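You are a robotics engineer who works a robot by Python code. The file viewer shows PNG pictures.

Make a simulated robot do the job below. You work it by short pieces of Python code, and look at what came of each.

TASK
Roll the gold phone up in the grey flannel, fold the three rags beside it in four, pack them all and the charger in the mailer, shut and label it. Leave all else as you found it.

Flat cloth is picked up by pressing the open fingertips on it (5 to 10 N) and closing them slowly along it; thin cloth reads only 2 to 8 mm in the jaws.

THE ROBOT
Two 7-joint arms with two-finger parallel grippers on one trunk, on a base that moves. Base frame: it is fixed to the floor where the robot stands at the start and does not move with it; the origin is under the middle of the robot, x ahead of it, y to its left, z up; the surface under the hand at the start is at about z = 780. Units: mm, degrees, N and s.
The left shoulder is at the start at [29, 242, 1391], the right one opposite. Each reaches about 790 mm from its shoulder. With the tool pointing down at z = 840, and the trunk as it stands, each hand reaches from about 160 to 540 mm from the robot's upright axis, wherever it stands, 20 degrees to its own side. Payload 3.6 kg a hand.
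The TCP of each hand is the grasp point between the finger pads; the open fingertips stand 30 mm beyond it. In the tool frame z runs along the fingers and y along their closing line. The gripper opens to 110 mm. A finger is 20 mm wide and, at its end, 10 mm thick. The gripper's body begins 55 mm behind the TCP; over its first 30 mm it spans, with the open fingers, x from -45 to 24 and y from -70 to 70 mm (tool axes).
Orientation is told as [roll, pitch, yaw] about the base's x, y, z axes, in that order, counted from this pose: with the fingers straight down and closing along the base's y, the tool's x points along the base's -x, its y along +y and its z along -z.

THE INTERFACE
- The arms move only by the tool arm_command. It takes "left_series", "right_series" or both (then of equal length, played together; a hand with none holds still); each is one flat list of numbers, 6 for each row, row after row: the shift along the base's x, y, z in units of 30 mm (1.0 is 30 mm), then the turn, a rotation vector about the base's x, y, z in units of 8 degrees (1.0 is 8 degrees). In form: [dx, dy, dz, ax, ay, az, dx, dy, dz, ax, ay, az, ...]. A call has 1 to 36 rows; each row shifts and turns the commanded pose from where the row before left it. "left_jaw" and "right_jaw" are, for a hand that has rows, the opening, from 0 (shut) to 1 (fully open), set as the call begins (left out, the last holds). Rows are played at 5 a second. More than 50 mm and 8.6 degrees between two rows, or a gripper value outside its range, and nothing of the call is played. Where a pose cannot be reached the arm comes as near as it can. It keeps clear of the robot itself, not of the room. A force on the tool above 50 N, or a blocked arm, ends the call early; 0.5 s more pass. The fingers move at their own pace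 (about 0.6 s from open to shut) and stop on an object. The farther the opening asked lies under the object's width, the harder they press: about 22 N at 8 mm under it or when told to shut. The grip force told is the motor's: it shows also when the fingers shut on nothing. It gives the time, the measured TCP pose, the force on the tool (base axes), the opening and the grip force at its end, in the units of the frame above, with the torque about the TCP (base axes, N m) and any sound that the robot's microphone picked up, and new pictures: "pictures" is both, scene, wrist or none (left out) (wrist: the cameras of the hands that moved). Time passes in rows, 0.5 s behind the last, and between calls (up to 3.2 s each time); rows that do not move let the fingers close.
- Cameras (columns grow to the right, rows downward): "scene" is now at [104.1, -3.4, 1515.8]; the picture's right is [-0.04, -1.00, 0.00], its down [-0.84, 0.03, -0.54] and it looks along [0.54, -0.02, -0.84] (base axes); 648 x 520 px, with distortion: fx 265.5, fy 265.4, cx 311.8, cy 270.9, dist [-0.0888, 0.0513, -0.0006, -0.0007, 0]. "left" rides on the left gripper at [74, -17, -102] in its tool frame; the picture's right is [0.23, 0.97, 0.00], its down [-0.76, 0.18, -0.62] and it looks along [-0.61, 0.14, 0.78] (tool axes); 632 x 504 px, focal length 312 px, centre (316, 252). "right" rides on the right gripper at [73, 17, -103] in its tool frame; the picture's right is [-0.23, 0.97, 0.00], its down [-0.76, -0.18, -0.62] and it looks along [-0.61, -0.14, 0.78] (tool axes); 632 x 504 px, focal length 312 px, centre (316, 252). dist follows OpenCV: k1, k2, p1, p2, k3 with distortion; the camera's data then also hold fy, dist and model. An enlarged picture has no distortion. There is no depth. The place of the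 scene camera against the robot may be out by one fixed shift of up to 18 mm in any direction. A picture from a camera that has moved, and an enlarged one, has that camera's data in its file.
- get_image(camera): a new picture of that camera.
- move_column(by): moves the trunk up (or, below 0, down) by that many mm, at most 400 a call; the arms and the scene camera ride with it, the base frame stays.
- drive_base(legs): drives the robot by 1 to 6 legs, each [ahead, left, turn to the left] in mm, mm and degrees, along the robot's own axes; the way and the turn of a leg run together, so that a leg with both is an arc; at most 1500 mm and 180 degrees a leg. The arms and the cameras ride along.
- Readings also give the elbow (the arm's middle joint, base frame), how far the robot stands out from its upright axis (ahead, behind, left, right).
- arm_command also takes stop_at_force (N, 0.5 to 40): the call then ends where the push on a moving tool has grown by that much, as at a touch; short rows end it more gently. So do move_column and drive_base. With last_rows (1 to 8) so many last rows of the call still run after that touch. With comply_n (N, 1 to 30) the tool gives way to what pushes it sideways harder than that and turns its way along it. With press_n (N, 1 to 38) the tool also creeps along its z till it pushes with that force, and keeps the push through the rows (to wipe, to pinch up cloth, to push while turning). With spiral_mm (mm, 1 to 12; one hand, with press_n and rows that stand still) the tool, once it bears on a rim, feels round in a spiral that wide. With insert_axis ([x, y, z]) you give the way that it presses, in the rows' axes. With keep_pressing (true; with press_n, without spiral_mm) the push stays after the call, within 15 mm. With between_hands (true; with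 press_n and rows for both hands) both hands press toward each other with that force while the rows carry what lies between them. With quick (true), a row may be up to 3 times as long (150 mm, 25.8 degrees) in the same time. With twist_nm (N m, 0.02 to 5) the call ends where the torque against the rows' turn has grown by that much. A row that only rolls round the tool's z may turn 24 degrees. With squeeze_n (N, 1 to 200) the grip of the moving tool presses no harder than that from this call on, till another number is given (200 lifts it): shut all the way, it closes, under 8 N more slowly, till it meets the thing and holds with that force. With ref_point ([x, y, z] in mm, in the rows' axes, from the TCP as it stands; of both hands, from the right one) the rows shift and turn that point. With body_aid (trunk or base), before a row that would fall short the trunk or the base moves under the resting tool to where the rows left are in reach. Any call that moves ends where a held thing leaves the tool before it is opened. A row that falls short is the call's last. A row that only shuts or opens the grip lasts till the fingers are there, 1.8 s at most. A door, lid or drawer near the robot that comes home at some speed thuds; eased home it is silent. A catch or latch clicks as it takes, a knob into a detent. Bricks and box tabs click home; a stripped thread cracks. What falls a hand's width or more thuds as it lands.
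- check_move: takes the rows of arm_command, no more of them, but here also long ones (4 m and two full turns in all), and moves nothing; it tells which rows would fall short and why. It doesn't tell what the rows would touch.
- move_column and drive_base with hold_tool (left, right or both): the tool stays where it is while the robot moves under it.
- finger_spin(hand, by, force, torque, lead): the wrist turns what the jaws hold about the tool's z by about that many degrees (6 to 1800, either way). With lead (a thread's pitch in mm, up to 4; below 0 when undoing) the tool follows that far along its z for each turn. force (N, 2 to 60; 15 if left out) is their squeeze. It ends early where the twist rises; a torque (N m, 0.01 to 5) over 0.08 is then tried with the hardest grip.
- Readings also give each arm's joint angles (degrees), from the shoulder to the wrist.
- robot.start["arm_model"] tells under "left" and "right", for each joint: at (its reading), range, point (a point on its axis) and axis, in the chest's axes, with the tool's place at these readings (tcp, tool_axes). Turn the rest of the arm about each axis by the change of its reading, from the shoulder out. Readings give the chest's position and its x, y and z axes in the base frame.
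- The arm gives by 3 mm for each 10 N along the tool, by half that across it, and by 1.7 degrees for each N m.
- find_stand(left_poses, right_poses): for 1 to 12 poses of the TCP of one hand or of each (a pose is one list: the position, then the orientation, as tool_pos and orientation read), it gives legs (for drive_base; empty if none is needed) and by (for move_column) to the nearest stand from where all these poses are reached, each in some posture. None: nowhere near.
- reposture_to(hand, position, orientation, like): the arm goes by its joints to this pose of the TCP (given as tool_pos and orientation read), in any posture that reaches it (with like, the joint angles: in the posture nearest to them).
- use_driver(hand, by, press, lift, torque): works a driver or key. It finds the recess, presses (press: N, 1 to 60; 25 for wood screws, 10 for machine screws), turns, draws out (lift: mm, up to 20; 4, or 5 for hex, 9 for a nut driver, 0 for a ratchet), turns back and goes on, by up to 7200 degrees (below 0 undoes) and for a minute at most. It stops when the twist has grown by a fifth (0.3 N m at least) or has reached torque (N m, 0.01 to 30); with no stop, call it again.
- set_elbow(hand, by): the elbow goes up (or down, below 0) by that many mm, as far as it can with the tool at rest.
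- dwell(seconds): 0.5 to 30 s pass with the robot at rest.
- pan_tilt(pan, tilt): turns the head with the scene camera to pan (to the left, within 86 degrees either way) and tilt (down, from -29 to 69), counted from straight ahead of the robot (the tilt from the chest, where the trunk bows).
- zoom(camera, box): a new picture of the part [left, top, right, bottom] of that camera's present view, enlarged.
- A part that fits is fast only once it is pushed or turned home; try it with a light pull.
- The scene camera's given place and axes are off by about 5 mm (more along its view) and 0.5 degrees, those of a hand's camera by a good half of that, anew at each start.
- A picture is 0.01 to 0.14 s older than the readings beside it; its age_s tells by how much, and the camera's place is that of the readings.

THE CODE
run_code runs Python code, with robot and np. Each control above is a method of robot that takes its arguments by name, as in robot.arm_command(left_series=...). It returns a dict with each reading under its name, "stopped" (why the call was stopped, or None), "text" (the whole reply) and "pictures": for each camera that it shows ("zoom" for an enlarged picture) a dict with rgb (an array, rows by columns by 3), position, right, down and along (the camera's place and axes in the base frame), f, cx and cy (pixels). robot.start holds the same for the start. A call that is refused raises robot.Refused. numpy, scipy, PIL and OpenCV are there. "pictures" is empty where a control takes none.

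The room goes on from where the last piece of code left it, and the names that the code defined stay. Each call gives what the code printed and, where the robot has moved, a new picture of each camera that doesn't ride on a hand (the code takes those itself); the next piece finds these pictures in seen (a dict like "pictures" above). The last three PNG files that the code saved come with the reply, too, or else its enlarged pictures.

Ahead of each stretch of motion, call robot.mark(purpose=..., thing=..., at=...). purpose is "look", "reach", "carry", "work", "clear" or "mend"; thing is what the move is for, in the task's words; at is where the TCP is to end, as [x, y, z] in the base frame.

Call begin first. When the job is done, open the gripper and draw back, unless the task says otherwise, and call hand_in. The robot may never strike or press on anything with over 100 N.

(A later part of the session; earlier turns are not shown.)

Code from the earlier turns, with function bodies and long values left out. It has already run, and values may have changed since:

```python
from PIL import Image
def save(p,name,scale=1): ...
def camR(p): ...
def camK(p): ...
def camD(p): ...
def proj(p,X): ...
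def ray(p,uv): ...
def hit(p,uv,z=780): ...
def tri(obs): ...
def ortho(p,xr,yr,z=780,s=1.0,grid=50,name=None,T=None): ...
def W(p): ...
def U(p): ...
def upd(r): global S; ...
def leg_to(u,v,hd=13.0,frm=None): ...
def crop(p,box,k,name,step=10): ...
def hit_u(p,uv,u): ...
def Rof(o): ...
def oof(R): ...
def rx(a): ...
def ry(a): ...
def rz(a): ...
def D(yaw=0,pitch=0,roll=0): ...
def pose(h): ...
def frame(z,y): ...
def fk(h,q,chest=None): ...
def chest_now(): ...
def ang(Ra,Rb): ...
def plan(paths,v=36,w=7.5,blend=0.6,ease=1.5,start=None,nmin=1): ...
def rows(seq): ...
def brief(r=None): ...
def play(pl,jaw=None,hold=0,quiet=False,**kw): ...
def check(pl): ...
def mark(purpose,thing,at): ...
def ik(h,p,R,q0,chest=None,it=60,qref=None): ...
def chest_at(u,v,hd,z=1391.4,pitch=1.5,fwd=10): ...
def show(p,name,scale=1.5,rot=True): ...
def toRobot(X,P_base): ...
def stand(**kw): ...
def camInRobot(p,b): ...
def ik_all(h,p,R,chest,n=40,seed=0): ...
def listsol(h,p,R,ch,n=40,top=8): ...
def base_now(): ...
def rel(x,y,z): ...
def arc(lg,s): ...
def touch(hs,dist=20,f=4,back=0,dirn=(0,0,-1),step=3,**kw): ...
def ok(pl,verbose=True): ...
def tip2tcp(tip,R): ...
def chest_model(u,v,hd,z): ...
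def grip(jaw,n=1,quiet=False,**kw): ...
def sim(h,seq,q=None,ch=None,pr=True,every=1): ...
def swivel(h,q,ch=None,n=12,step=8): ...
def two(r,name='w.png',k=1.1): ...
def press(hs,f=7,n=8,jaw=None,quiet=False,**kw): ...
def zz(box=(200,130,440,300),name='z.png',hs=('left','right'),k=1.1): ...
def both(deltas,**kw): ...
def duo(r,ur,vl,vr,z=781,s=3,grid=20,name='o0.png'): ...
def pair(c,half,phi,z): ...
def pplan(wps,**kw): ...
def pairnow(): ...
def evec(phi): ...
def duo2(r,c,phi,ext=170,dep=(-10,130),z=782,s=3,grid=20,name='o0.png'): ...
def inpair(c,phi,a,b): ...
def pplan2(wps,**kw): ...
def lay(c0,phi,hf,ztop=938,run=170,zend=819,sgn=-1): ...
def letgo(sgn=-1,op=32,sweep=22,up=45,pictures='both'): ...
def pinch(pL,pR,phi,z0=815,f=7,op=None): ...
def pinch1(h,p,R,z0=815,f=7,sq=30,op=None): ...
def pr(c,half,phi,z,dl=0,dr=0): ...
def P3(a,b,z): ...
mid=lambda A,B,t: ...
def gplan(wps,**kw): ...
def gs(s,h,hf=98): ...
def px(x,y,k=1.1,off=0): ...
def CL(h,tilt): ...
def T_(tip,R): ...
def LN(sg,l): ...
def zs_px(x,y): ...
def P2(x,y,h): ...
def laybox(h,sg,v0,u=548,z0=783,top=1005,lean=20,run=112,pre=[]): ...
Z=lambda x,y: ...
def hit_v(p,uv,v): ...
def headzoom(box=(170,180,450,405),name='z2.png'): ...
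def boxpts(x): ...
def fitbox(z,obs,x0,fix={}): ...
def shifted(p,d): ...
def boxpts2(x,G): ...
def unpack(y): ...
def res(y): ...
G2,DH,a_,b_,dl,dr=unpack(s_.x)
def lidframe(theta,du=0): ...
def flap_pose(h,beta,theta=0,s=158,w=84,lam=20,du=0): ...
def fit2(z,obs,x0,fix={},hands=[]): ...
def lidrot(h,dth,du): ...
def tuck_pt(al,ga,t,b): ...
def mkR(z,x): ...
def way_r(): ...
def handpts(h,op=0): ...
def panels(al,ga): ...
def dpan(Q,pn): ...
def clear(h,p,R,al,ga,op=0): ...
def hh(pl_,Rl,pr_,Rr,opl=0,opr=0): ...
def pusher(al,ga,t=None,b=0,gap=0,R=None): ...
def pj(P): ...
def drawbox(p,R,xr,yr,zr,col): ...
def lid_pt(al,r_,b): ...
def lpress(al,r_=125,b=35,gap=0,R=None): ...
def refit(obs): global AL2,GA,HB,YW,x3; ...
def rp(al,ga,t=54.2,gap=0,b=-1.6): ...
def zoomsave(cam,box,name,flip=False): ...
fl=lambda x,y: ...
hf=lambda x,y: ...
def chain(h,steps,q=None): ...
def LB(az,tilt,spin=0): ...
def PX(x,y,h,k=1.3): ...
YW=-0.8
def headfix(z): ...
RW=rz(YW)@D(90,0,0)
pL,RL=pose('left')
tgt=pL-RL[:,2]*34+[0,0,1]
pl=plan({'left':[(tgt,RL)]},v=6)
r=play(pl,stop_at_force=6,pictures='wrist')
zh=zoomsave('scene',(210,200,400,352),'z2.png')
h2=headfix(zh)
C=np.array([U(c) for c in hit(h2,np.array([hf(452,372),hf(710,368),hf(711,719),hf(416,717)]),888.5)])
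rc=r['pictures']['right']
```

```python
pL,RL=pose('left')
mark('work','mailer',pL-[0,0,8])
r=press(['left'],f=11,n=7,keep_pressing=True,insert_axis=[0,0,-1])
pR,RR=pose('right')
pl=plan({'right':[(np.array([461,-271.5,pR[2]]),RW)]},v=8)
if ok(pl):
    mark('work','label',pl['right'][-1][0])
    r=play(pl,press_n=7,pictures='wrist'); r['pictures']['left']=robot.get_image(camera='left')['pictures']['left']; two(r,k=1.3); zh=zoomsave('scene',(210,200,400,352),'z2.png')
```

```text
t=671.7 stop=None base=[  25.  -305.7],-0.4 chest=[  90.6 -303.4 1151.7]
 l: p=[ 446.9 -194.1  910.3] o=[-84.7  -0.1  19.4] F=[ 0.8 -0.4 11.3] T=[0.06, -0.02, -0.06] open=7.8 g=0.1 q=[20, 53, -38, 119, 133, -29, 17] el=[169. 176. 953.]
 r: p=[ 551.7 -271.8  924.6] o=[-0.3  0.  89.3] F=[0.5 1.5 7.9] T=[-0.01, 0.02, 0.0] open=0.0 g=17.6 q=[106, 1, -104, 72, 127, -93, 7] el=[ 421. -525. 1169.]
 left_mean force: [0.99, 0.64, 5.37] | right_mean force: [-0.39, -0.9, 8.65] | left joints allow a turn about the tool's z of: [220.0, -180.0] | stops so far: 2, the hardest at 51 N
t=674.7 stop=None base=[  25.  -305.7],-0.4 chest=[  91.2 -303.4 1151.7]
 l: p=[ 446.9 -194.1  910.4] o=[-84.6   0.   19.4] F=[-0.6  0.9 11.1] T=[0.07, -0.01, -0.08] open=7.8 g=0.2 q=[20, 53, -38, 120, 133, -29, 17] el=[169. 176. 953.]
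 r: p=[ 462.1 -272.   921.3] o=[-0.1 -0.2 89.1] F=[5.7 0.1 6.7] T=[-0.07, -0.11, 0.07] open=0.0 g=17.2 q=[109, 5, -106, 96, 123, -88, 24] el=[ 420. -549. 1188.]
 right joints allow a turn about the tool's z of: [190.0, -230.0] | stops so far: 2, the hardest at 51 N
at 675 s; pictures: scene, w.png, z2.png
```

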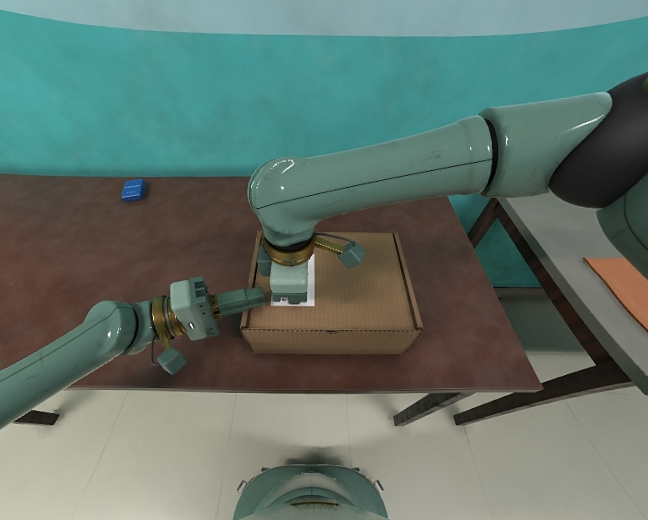

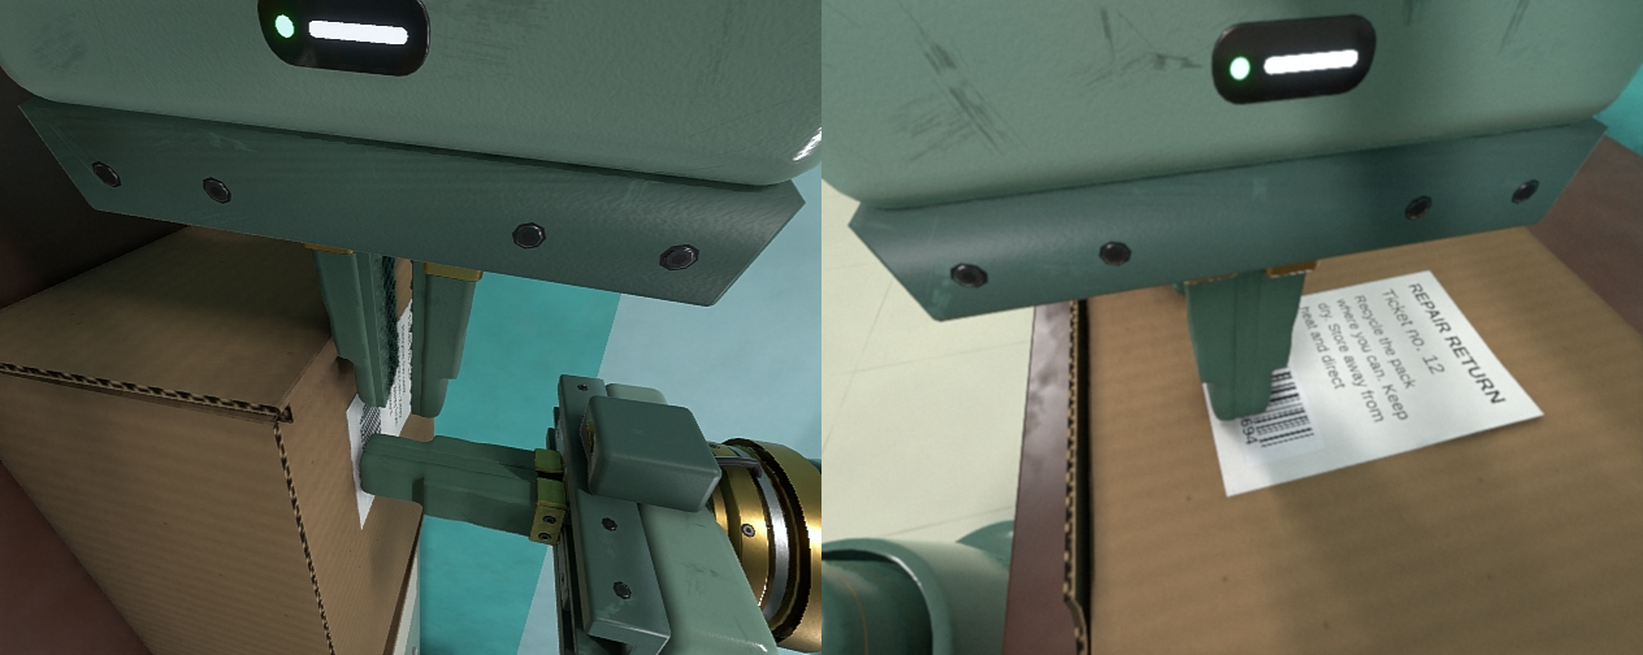

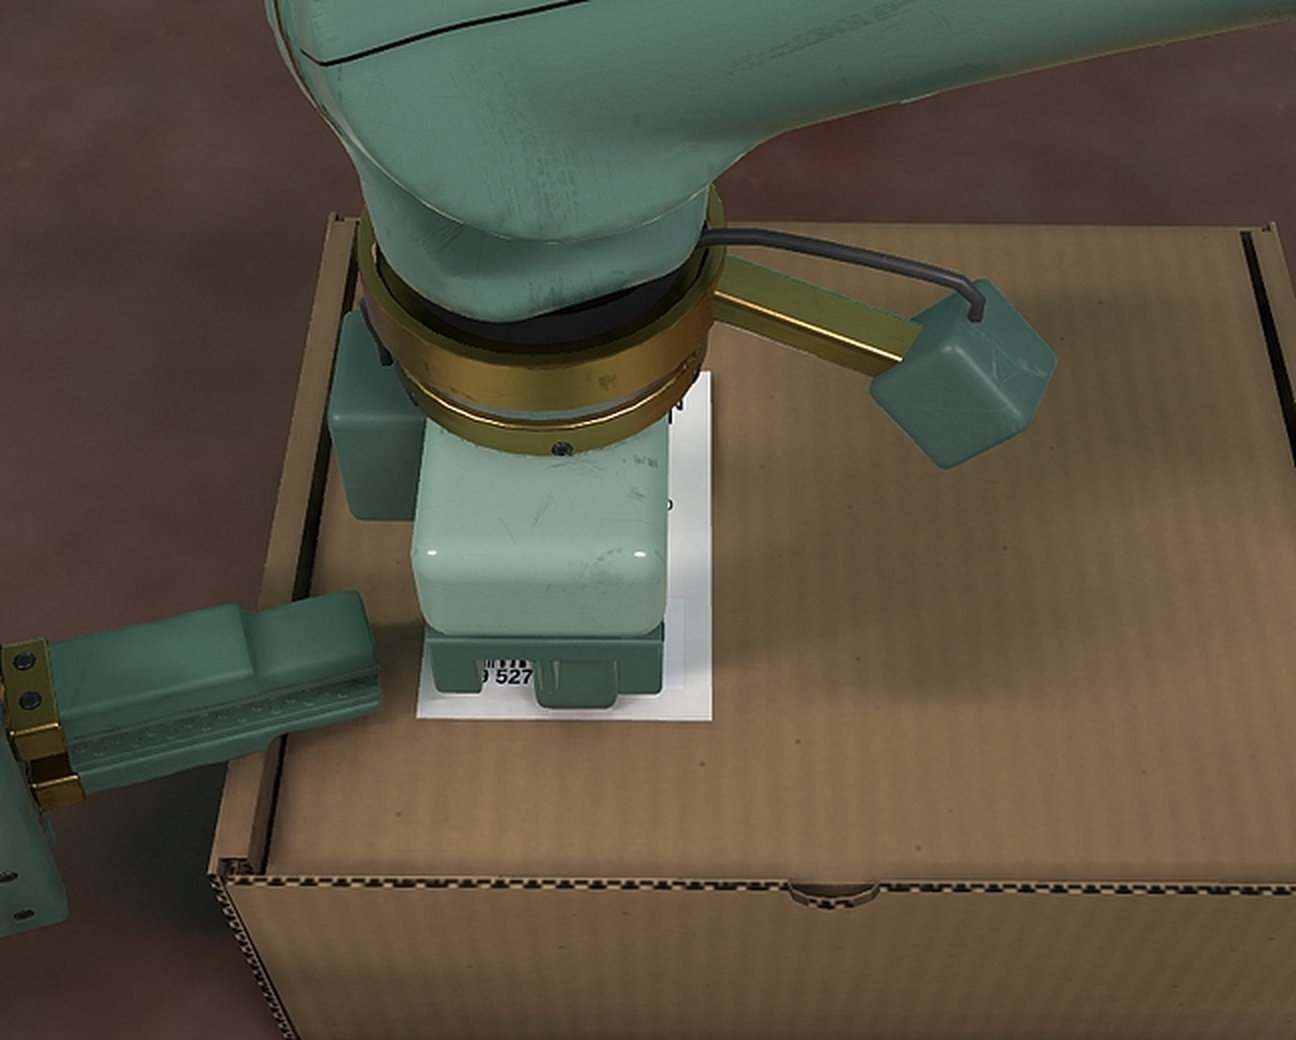

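```python
pR,RR=pose('right'); z0=pR[2]
wp=[(np.array(w_,float),RW) for w_ in ([461,-296,z0],[554,-296.5,z0+3.4],[555,-248,z0+3.4],[461,-248,z0])]
pl=plan({'right':wp},v=10,blend=0.35)
print(round(hh(*pose('left'),*wp[-1],8,0)),len(pl['right']))
if ok(pl):
    mark('work','label',wp[-1][0])
    r=play(pl,press_n=7,pictures='wrist'); r['pictures']['left']=robot.get_image(camera='left')['pictures']['left']; two(r,k=1.3); zr=zoomsave('right',(40,50,420,340),'z4.png',True)
```

```text
11 29
t=680.7 stop=None base=[  25.  -305.7],-0.4 chest=[  91.2 -303.4 1151.6]
 l: p=[ 447.7 -193.7  910.9] o=[-84.7   0.   19.5] F=[-0.3  0.7 10.6] T=[0.07, 0.03, -0.09] open=7.8 g=0.0 q=[20, 53, -38, 120, 133, -29, 17] el=[169. 176. 953.]
 r: p=[ 460.6 -247.9  920.8] o=[-0.2  0.  89.2] F=[5.  0.3 5.1] T=[-0.02, -0.14, 0.02] open=0.0 g=16.8 q=[108, 1, -105, 91, 124, -89, 25] el=[ 419. -526. 1183.]
 right joints allow a turn about the tool's z of: [180.0, -230.0] | stops so far: 2, the hardest at 51 N
at 681 s; pictures: scene, w.png, z4.png
```

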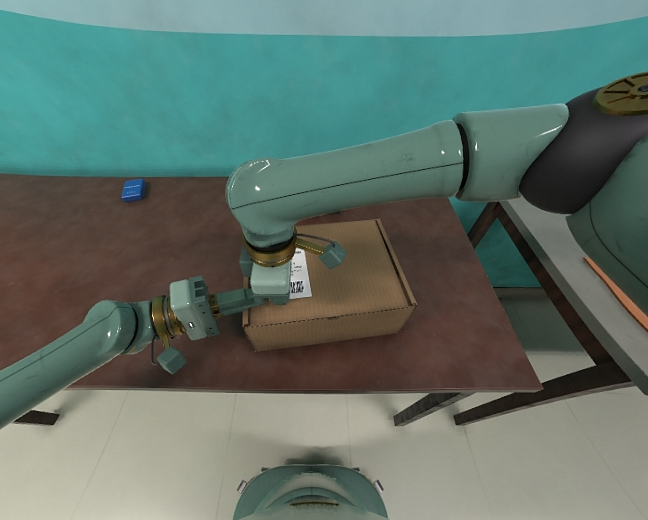

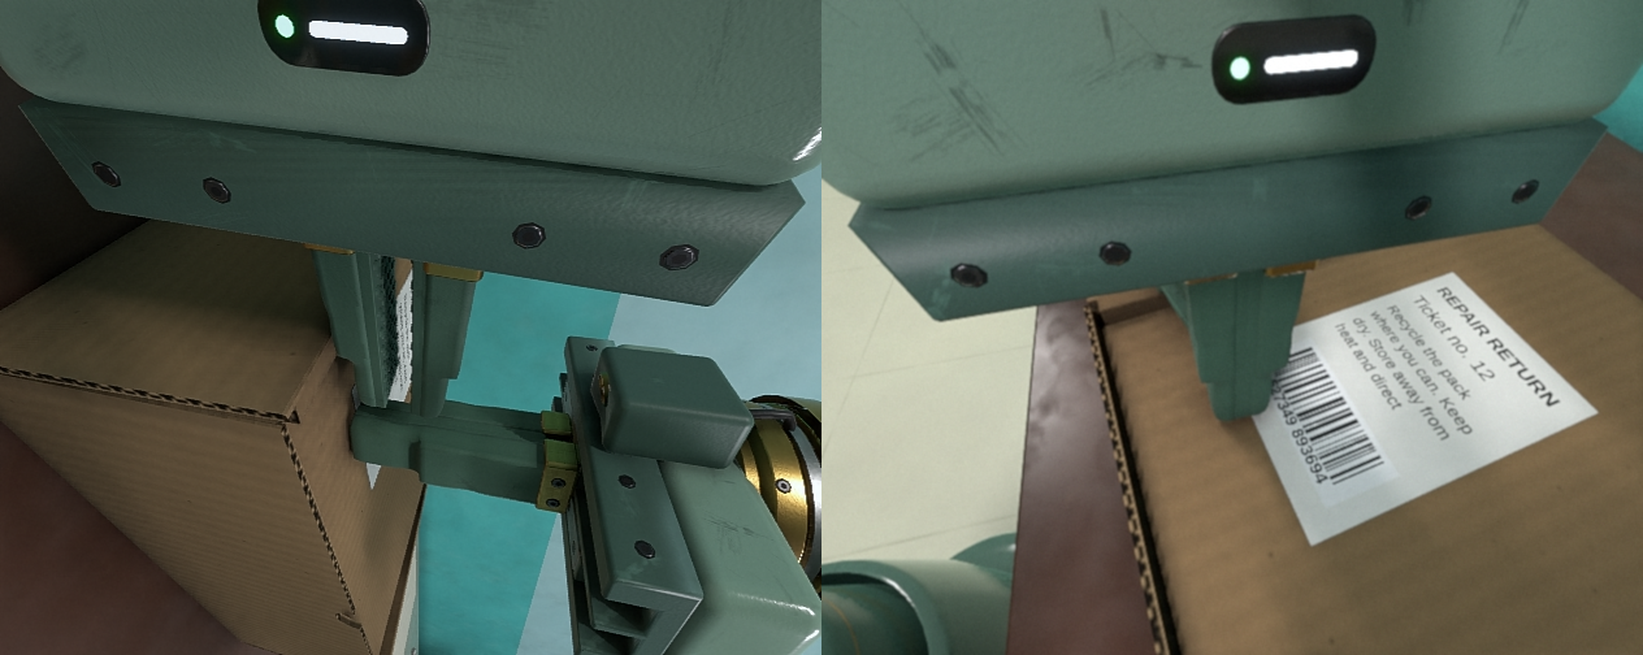

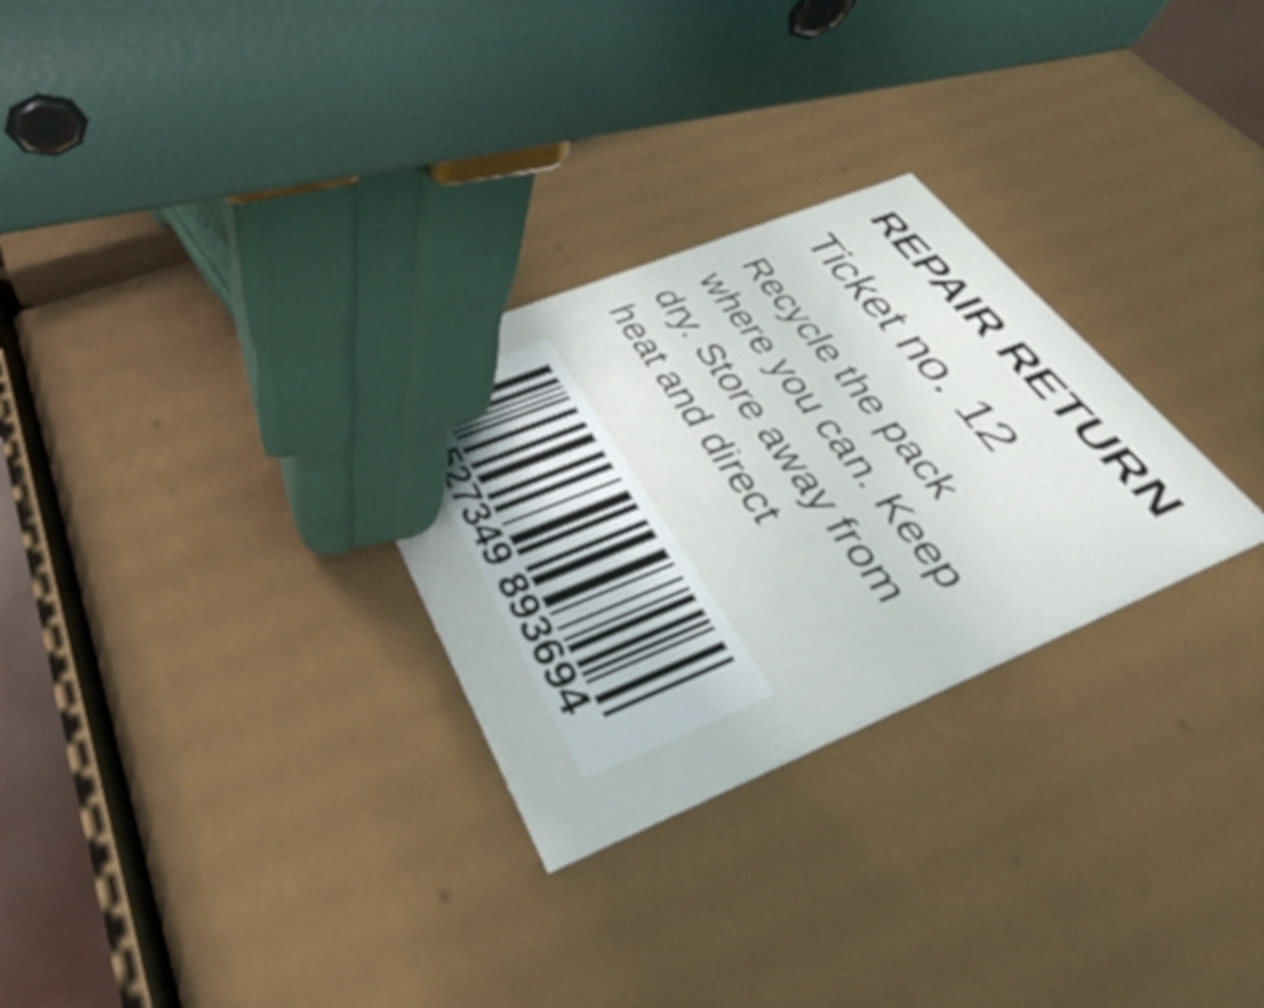

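```python
pL,RL=pose('left'); pR,RR=pose('right')
wl=[(pL+[-3,10,22],RL),T_([450,-130,975],LB(62,28))]
wr=[(pR+[0,-3,26],RR),T_([470,-500,1000],D(80,0,14))]
pl=plan({'left':wl,'right':wr},v=[14,34],blend=0.5)
if ok(pl):
    mark('clear','mailer',wr[-1][0])
    p1={h:s[:4] for h,s in pl.items()}; p2={h:s[3:] for h,s in pl.items()}
    print([(s[3][0]-s[0][0]).round() for s in pl.values()])
    r=play(p1,quiet=True)
    r=play(p2,jaw={'left':110,'right':110},pictures='wrist'); two(r,k=1.3); zh=zoomsave('scene',(200,160,450,360),'z2.png')
```

```text
[array([-3., 13., 23.]), array([  0., -13.,  28.])]
t=684.2 stop=None base=[  25.  -305.7],-0.4 chest=[  91.5 -303.3 1151.7]
 l: p=[ 437.4 -107.   985.9] o=[-61.8  -0.2  28.1] F=[ 0.4 -0.3  0.3] T=[0.04, 0.03, -0.03] open=109.9 g=0.0 q=[44, 85, -49, 137, 106, -27, 70] el=[ 159.  247. 1117.]
 r: p=[ 469.1 -507.3 1027.2] o=[  2.7 -13.6  79.9] F=[0.1 0.1 0.1] T=[-0.01, 0.02, 0.0] open=109.9 g=0.1 q=[117, 56, -98, 116, 137, -95, 8] el=[ 300. -788. 1201.]
 left joints allow a turn about the tool's z of: [240.0, -100.0] | right joints allow a turn about the tool's z of: [190.0, -230.0] | stops so far: 2, the hardest at 51 N
at 684 s; pictures: scene, w.png, z2.png
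```

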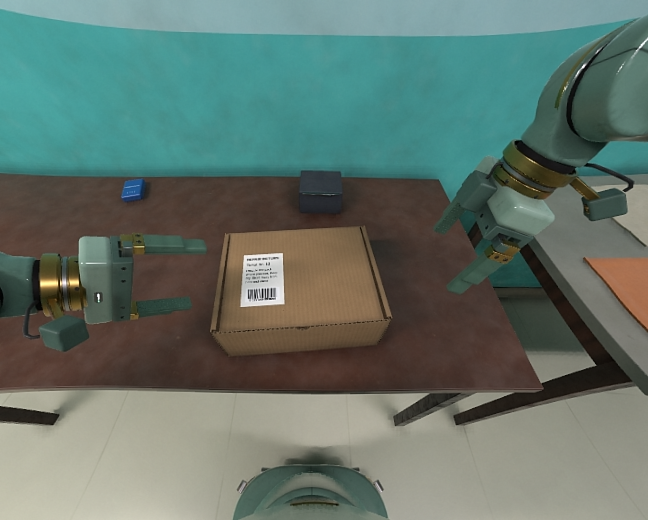

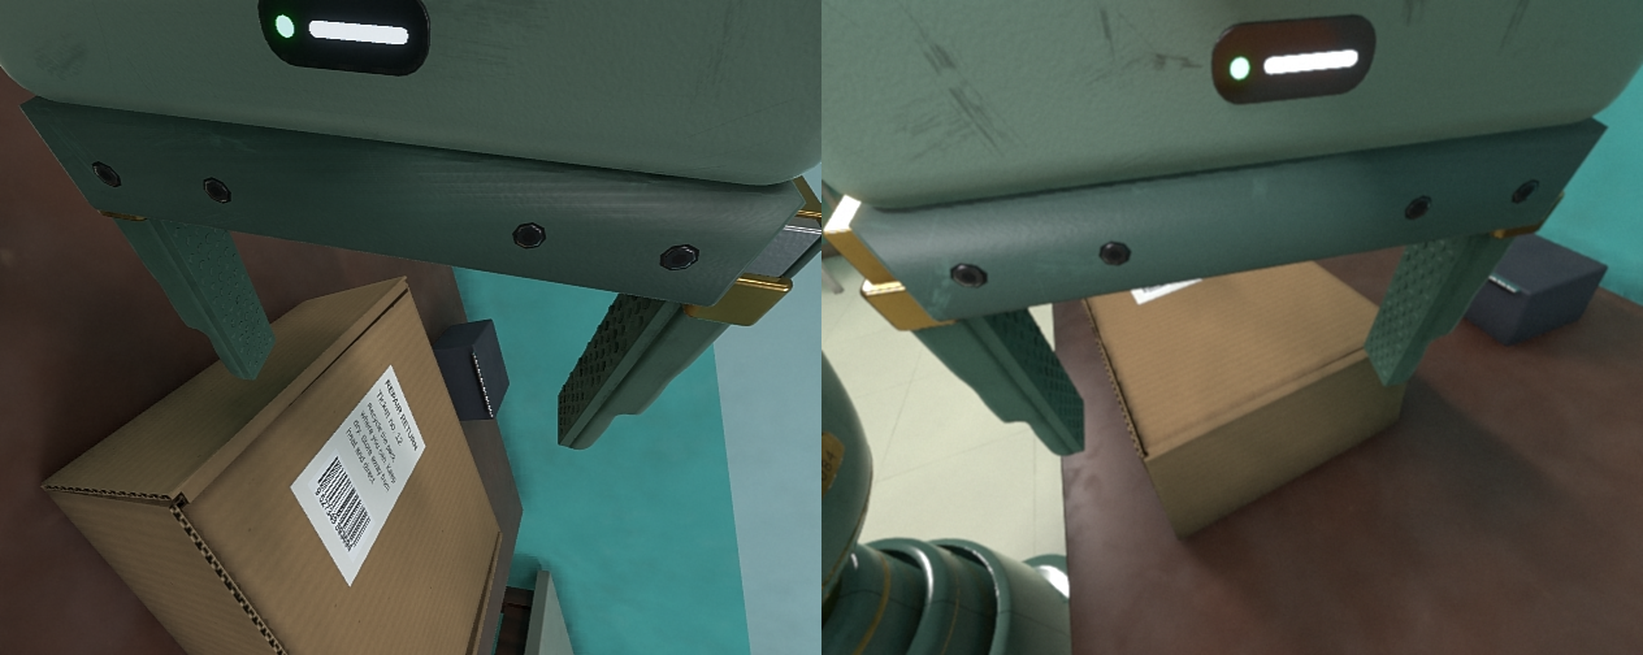

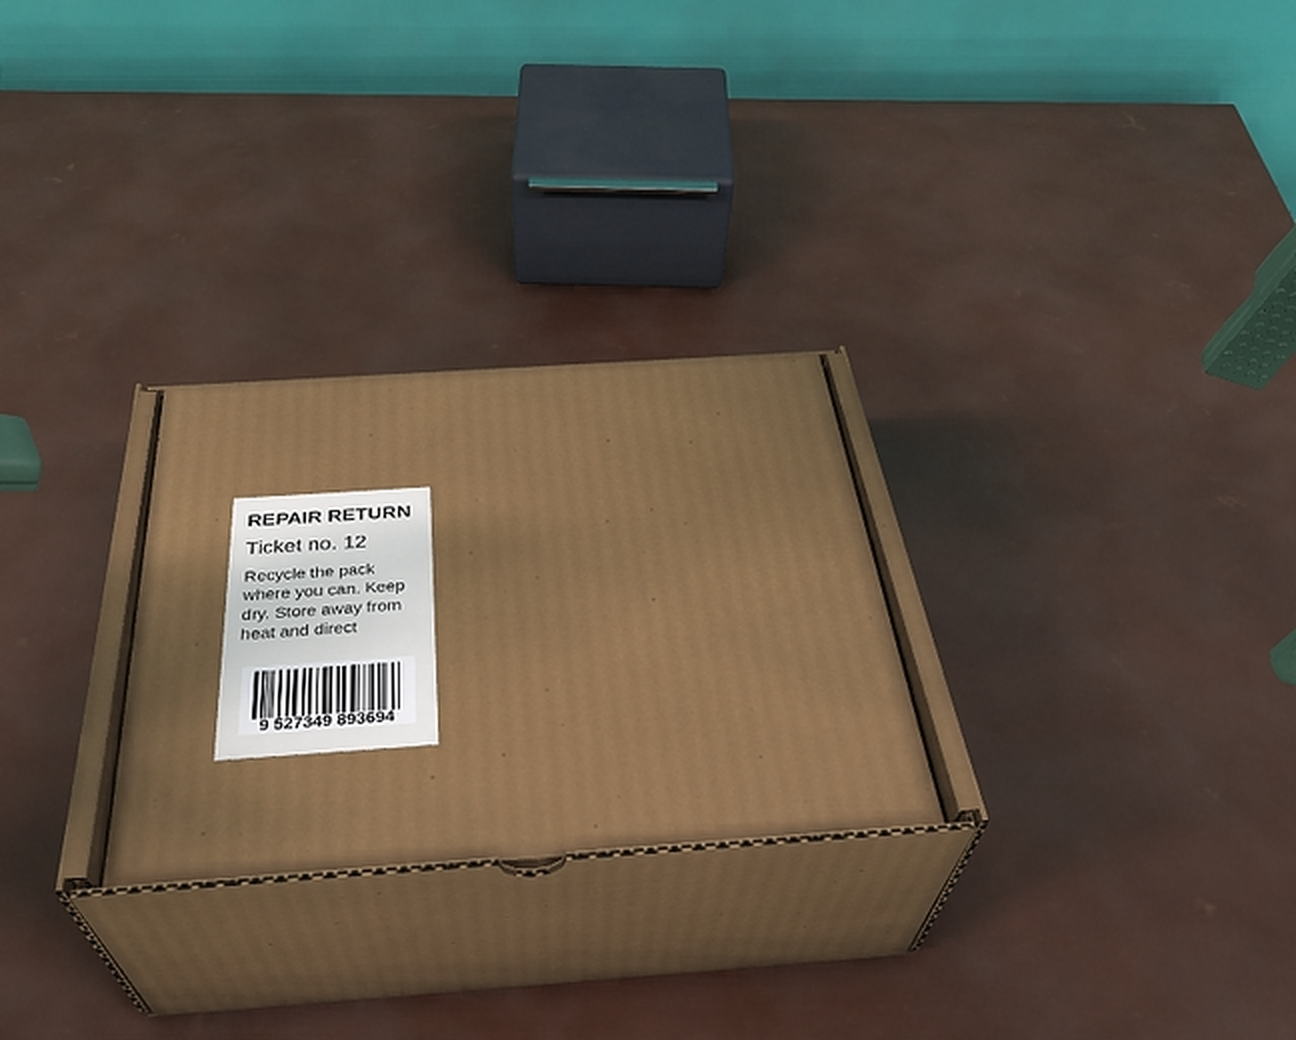

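```python
h2=headfix(zh)
C=np.array([U(c) for c in hit(h2,np.array([hf(137,384),hf(843,346),hf(988,821),hf(56,888)]),890)]); print(C.round(1),C.mean(0).round(1),np.degrees(np.arctan2(*(C[0]+C[1]-C[2]-C[3])[[1,0]])).round(1))
s0=robot.start['pictures']['scene']; Image.fromarray(s0['rgb'].astype(np.uint8)).resize((1296,1040),Image.LANCZOS).save('z3.png')
zl=zoomsave('left',(280,0,632,300),'z4.png',True)
print(r['text'])
```

```text
[[ 624.5 -122.1  890. ]
 [ 645.8 -422.1  890. ]
 [ 418.  -440.   890. ]
 [ 396.6 -141.   890. ]] [ 521.2 -281.3  890. ] 4.6
t: 684.2
left_tool_pos: [450.3, -5.9, 985.9]
left_orientation: [-61.8, -0.2, 41.1]
left_contact_force: [0.5, -0.2, 0.3]
left_wrist_torque: [0.03, 0.04, -0.03]
left_opening: 109.9
left_finger_force: 0.0
left_joint angles: [44.4, 84.7, -48.9, 136.9, 106.0, -27.2, 70.5]
left_elbow: [99.1, 275.9, 1116.8]
right_tool_pos: [571.2, -388.8, 1027.2]
right_orientation: [2.7, -13.6, 92.9]
right_contact_force: [0.1, 0.1, 0.1]
right_wrist_torque: [-0.02, 0.02, 0.0]
right_opening: 109.9
right_finger_force: 0.1
right_joint angles: [116.9, 55.6, -97.8, 116.4, 136.7, -95.0, 7.8]
right_elbow: [470.0, -700.1, 1200.9]
left joints allow a turn about the tool's z of: [240.0, -100.0]
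right joints allow a turn about the tool's z of: [190.0, -230.0]
trunk travel left (down, up): [-264.0, 499.0]
robot x, y, heading: [93.1, -292.2, 12.6]
stands out: [520.0, 300.0, 620.0, 550.0]
chest position: [157.4, -274.9, 1151.7]
chest axes: [[0.9596, 0.2154, -0.1813], [-0.219, 0.9757, -0.0001], [0.1769, 0.0398, 0.9834]]
head pan, tilt: [-0.1, 52.0]
stops so far: 2, the hardest at 51 N
at 684 s; pictures: z3.png, z4.png
```

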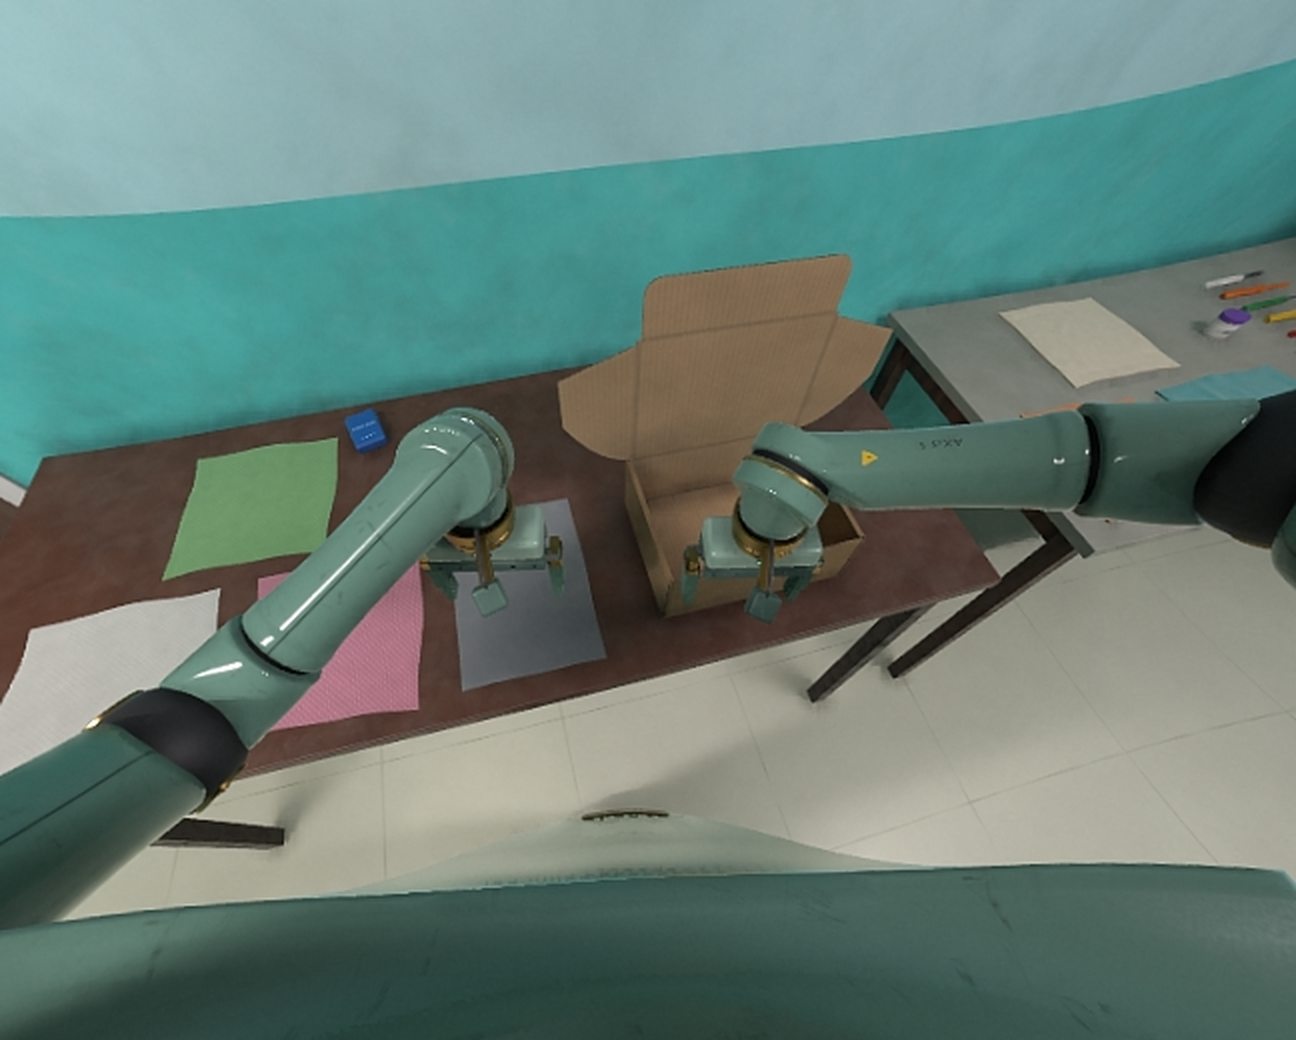

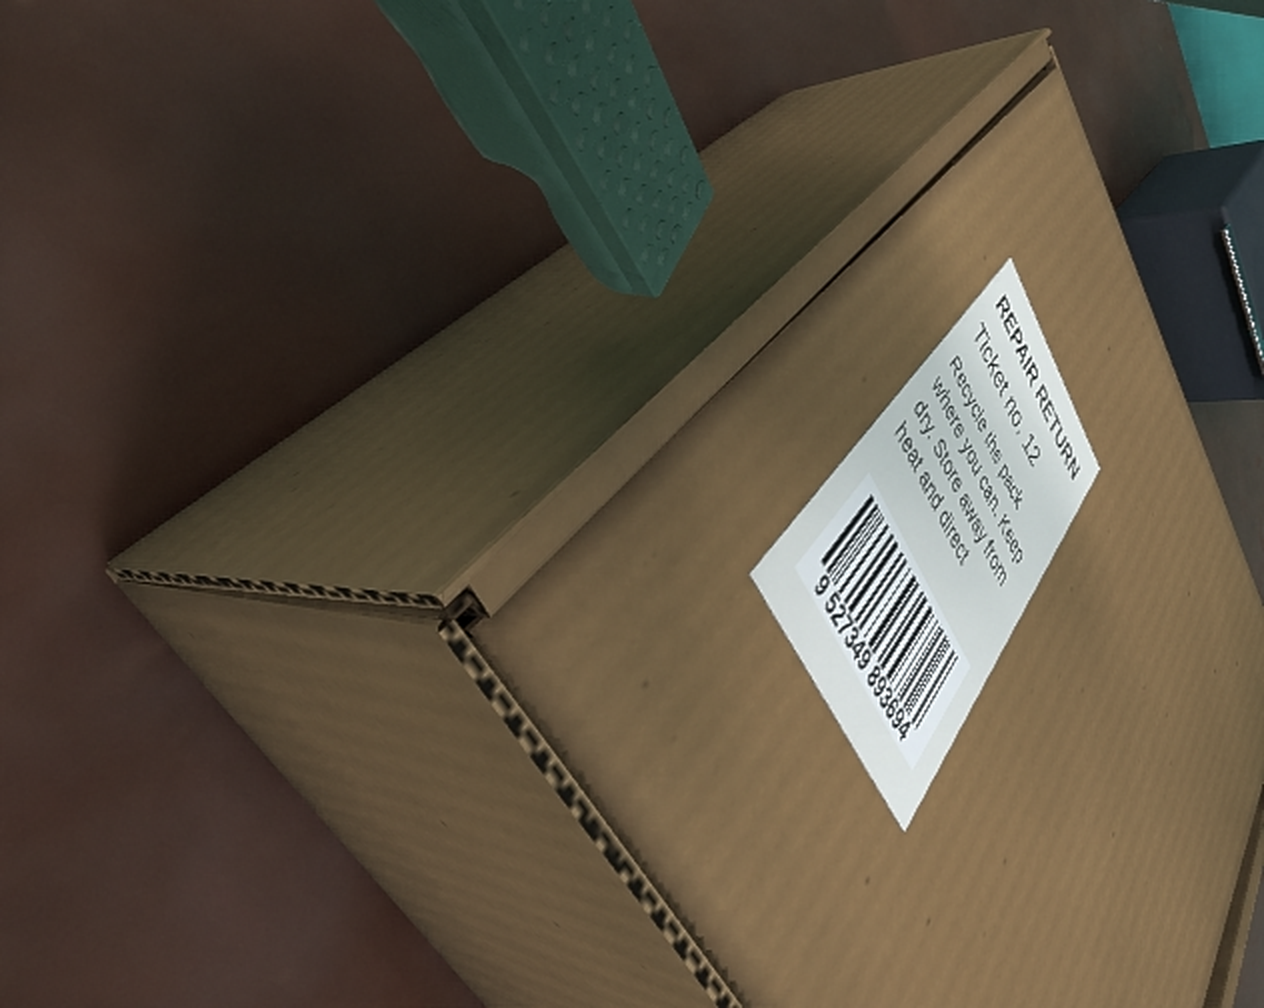

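```python
h0=shifted(s0,DH)
print([U(c).round(1) for c in hit(h0,np.array([hf(665,588),hf(864,538),hf(625,460)]),891)],[U(c).round(1) for c in hit(h0,np.array([hf(665,617)]),781)])
sn=seen['scene']; hn=headfix(sn)
print('power bank',U(hit(h0,np.array([hf(366,430)]),800)[0]).round(),U(hit(hn,np.array([[133,189.]]),800)[0]).round())
print('table front right corner',U(hit(h0,np.array([hf(999,578)]),781)[0]).round(),U(hit(hn,np.array([[543,388.]]),781)[0]).round())
```

```text
[array([ 416.3, -168.3,  891. ]), array([ 416.2, -471.7,  891. ]), array([ 649.7, -176.9,  891. ])] [array([ 422. , -177.7,  781. ])]
power bank [936. 260. 800.] [925. 259. 800.]
table front right corner [ 338. -730.  781.] [ 329. -731.  781.]
at 684 s; pictures: none, as the robot has not moved
```

```python
mark('clear','mailer',pose('left')[0]+[0,0,120])
r=upd(robot.move_column(by=120)); brief(r)
zh=zoomsave('scene',(190,180,440,380),'z2.png')
```

```text
t=686.2 stop=None base=[  25.  -305.7],-0.4 chest=[  56.9 -303.3 1270.4]
 l: p=[ 437.9 -107.6 1104.6] o=[-61.8  -0.1  28.1] F=[ 0.6 -0.2  0.4] T=[0.04, 0.05, -0.03] open=109.9 g=0.0 q=[37, 76, -42, 130, 108, -36, 72] el=[ 146.  236. 1202.]
 r: p=[ 470.  -507.7 1145.8] o=[  2.8 -13.4  79.9] F=[ 0.4 -0.2  0.1] T=[0.03, 0.07, 0.03] open=109.9 g=0.1 q=[100, 52, -86, 108, 136, -104, 9] el=[ 287. -773. 1292.]
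 stops so far: 2, the hardest at 51 N
at 686 s; pictures: scene, z2.png
```

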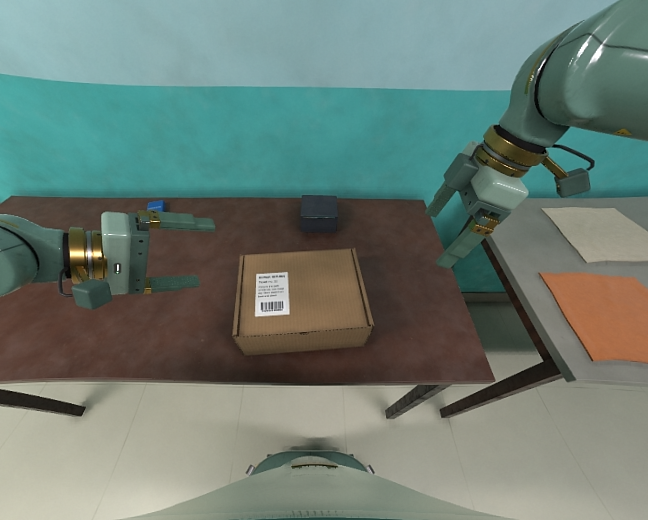

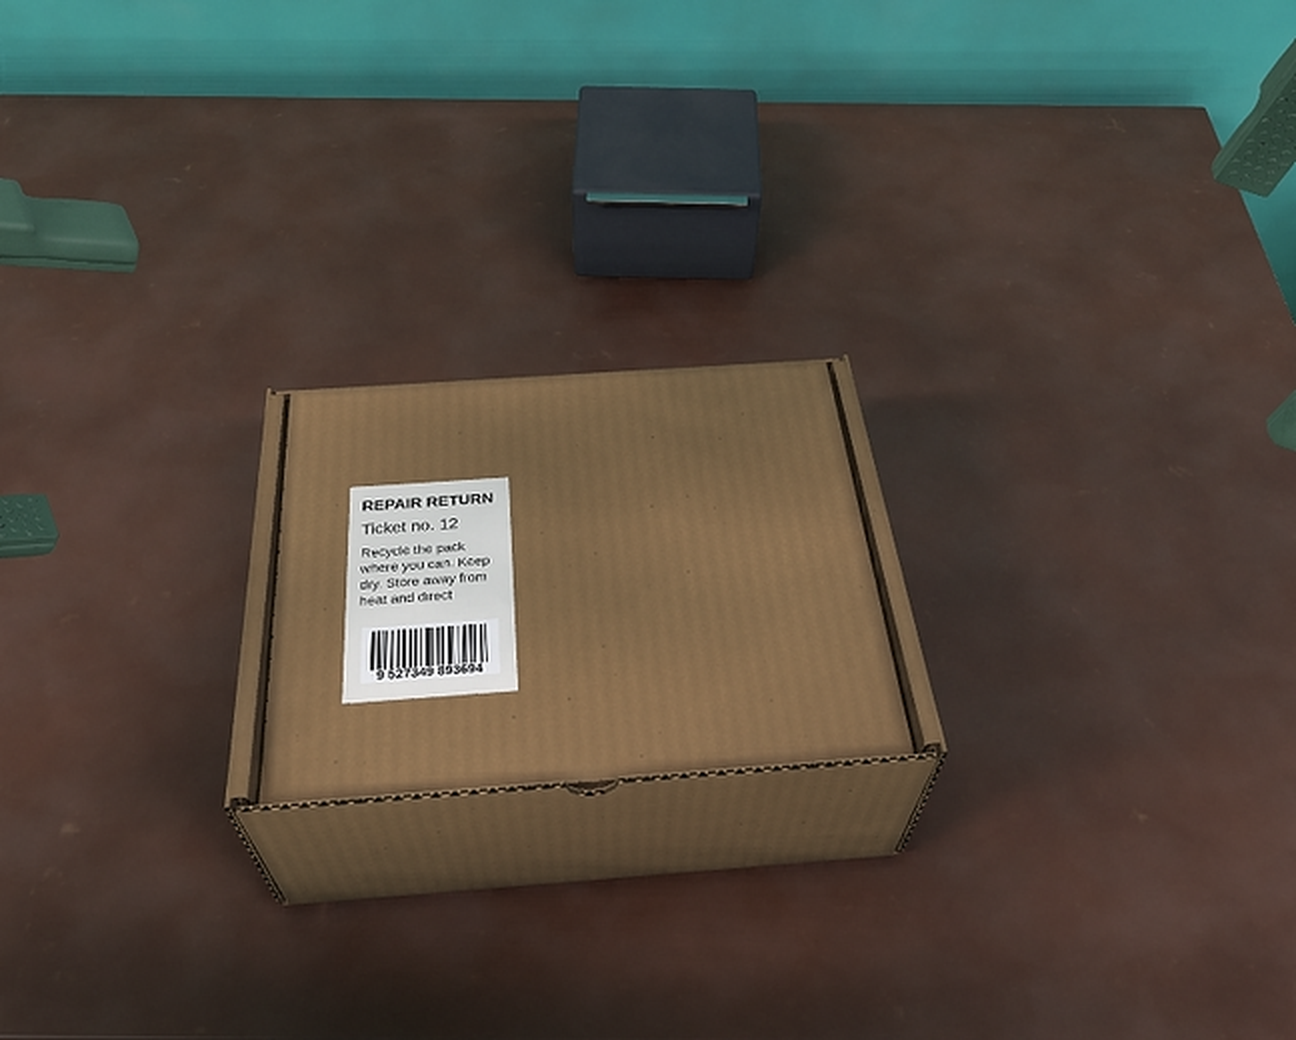

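Request:
hand_in()

```text
Handed in.
```

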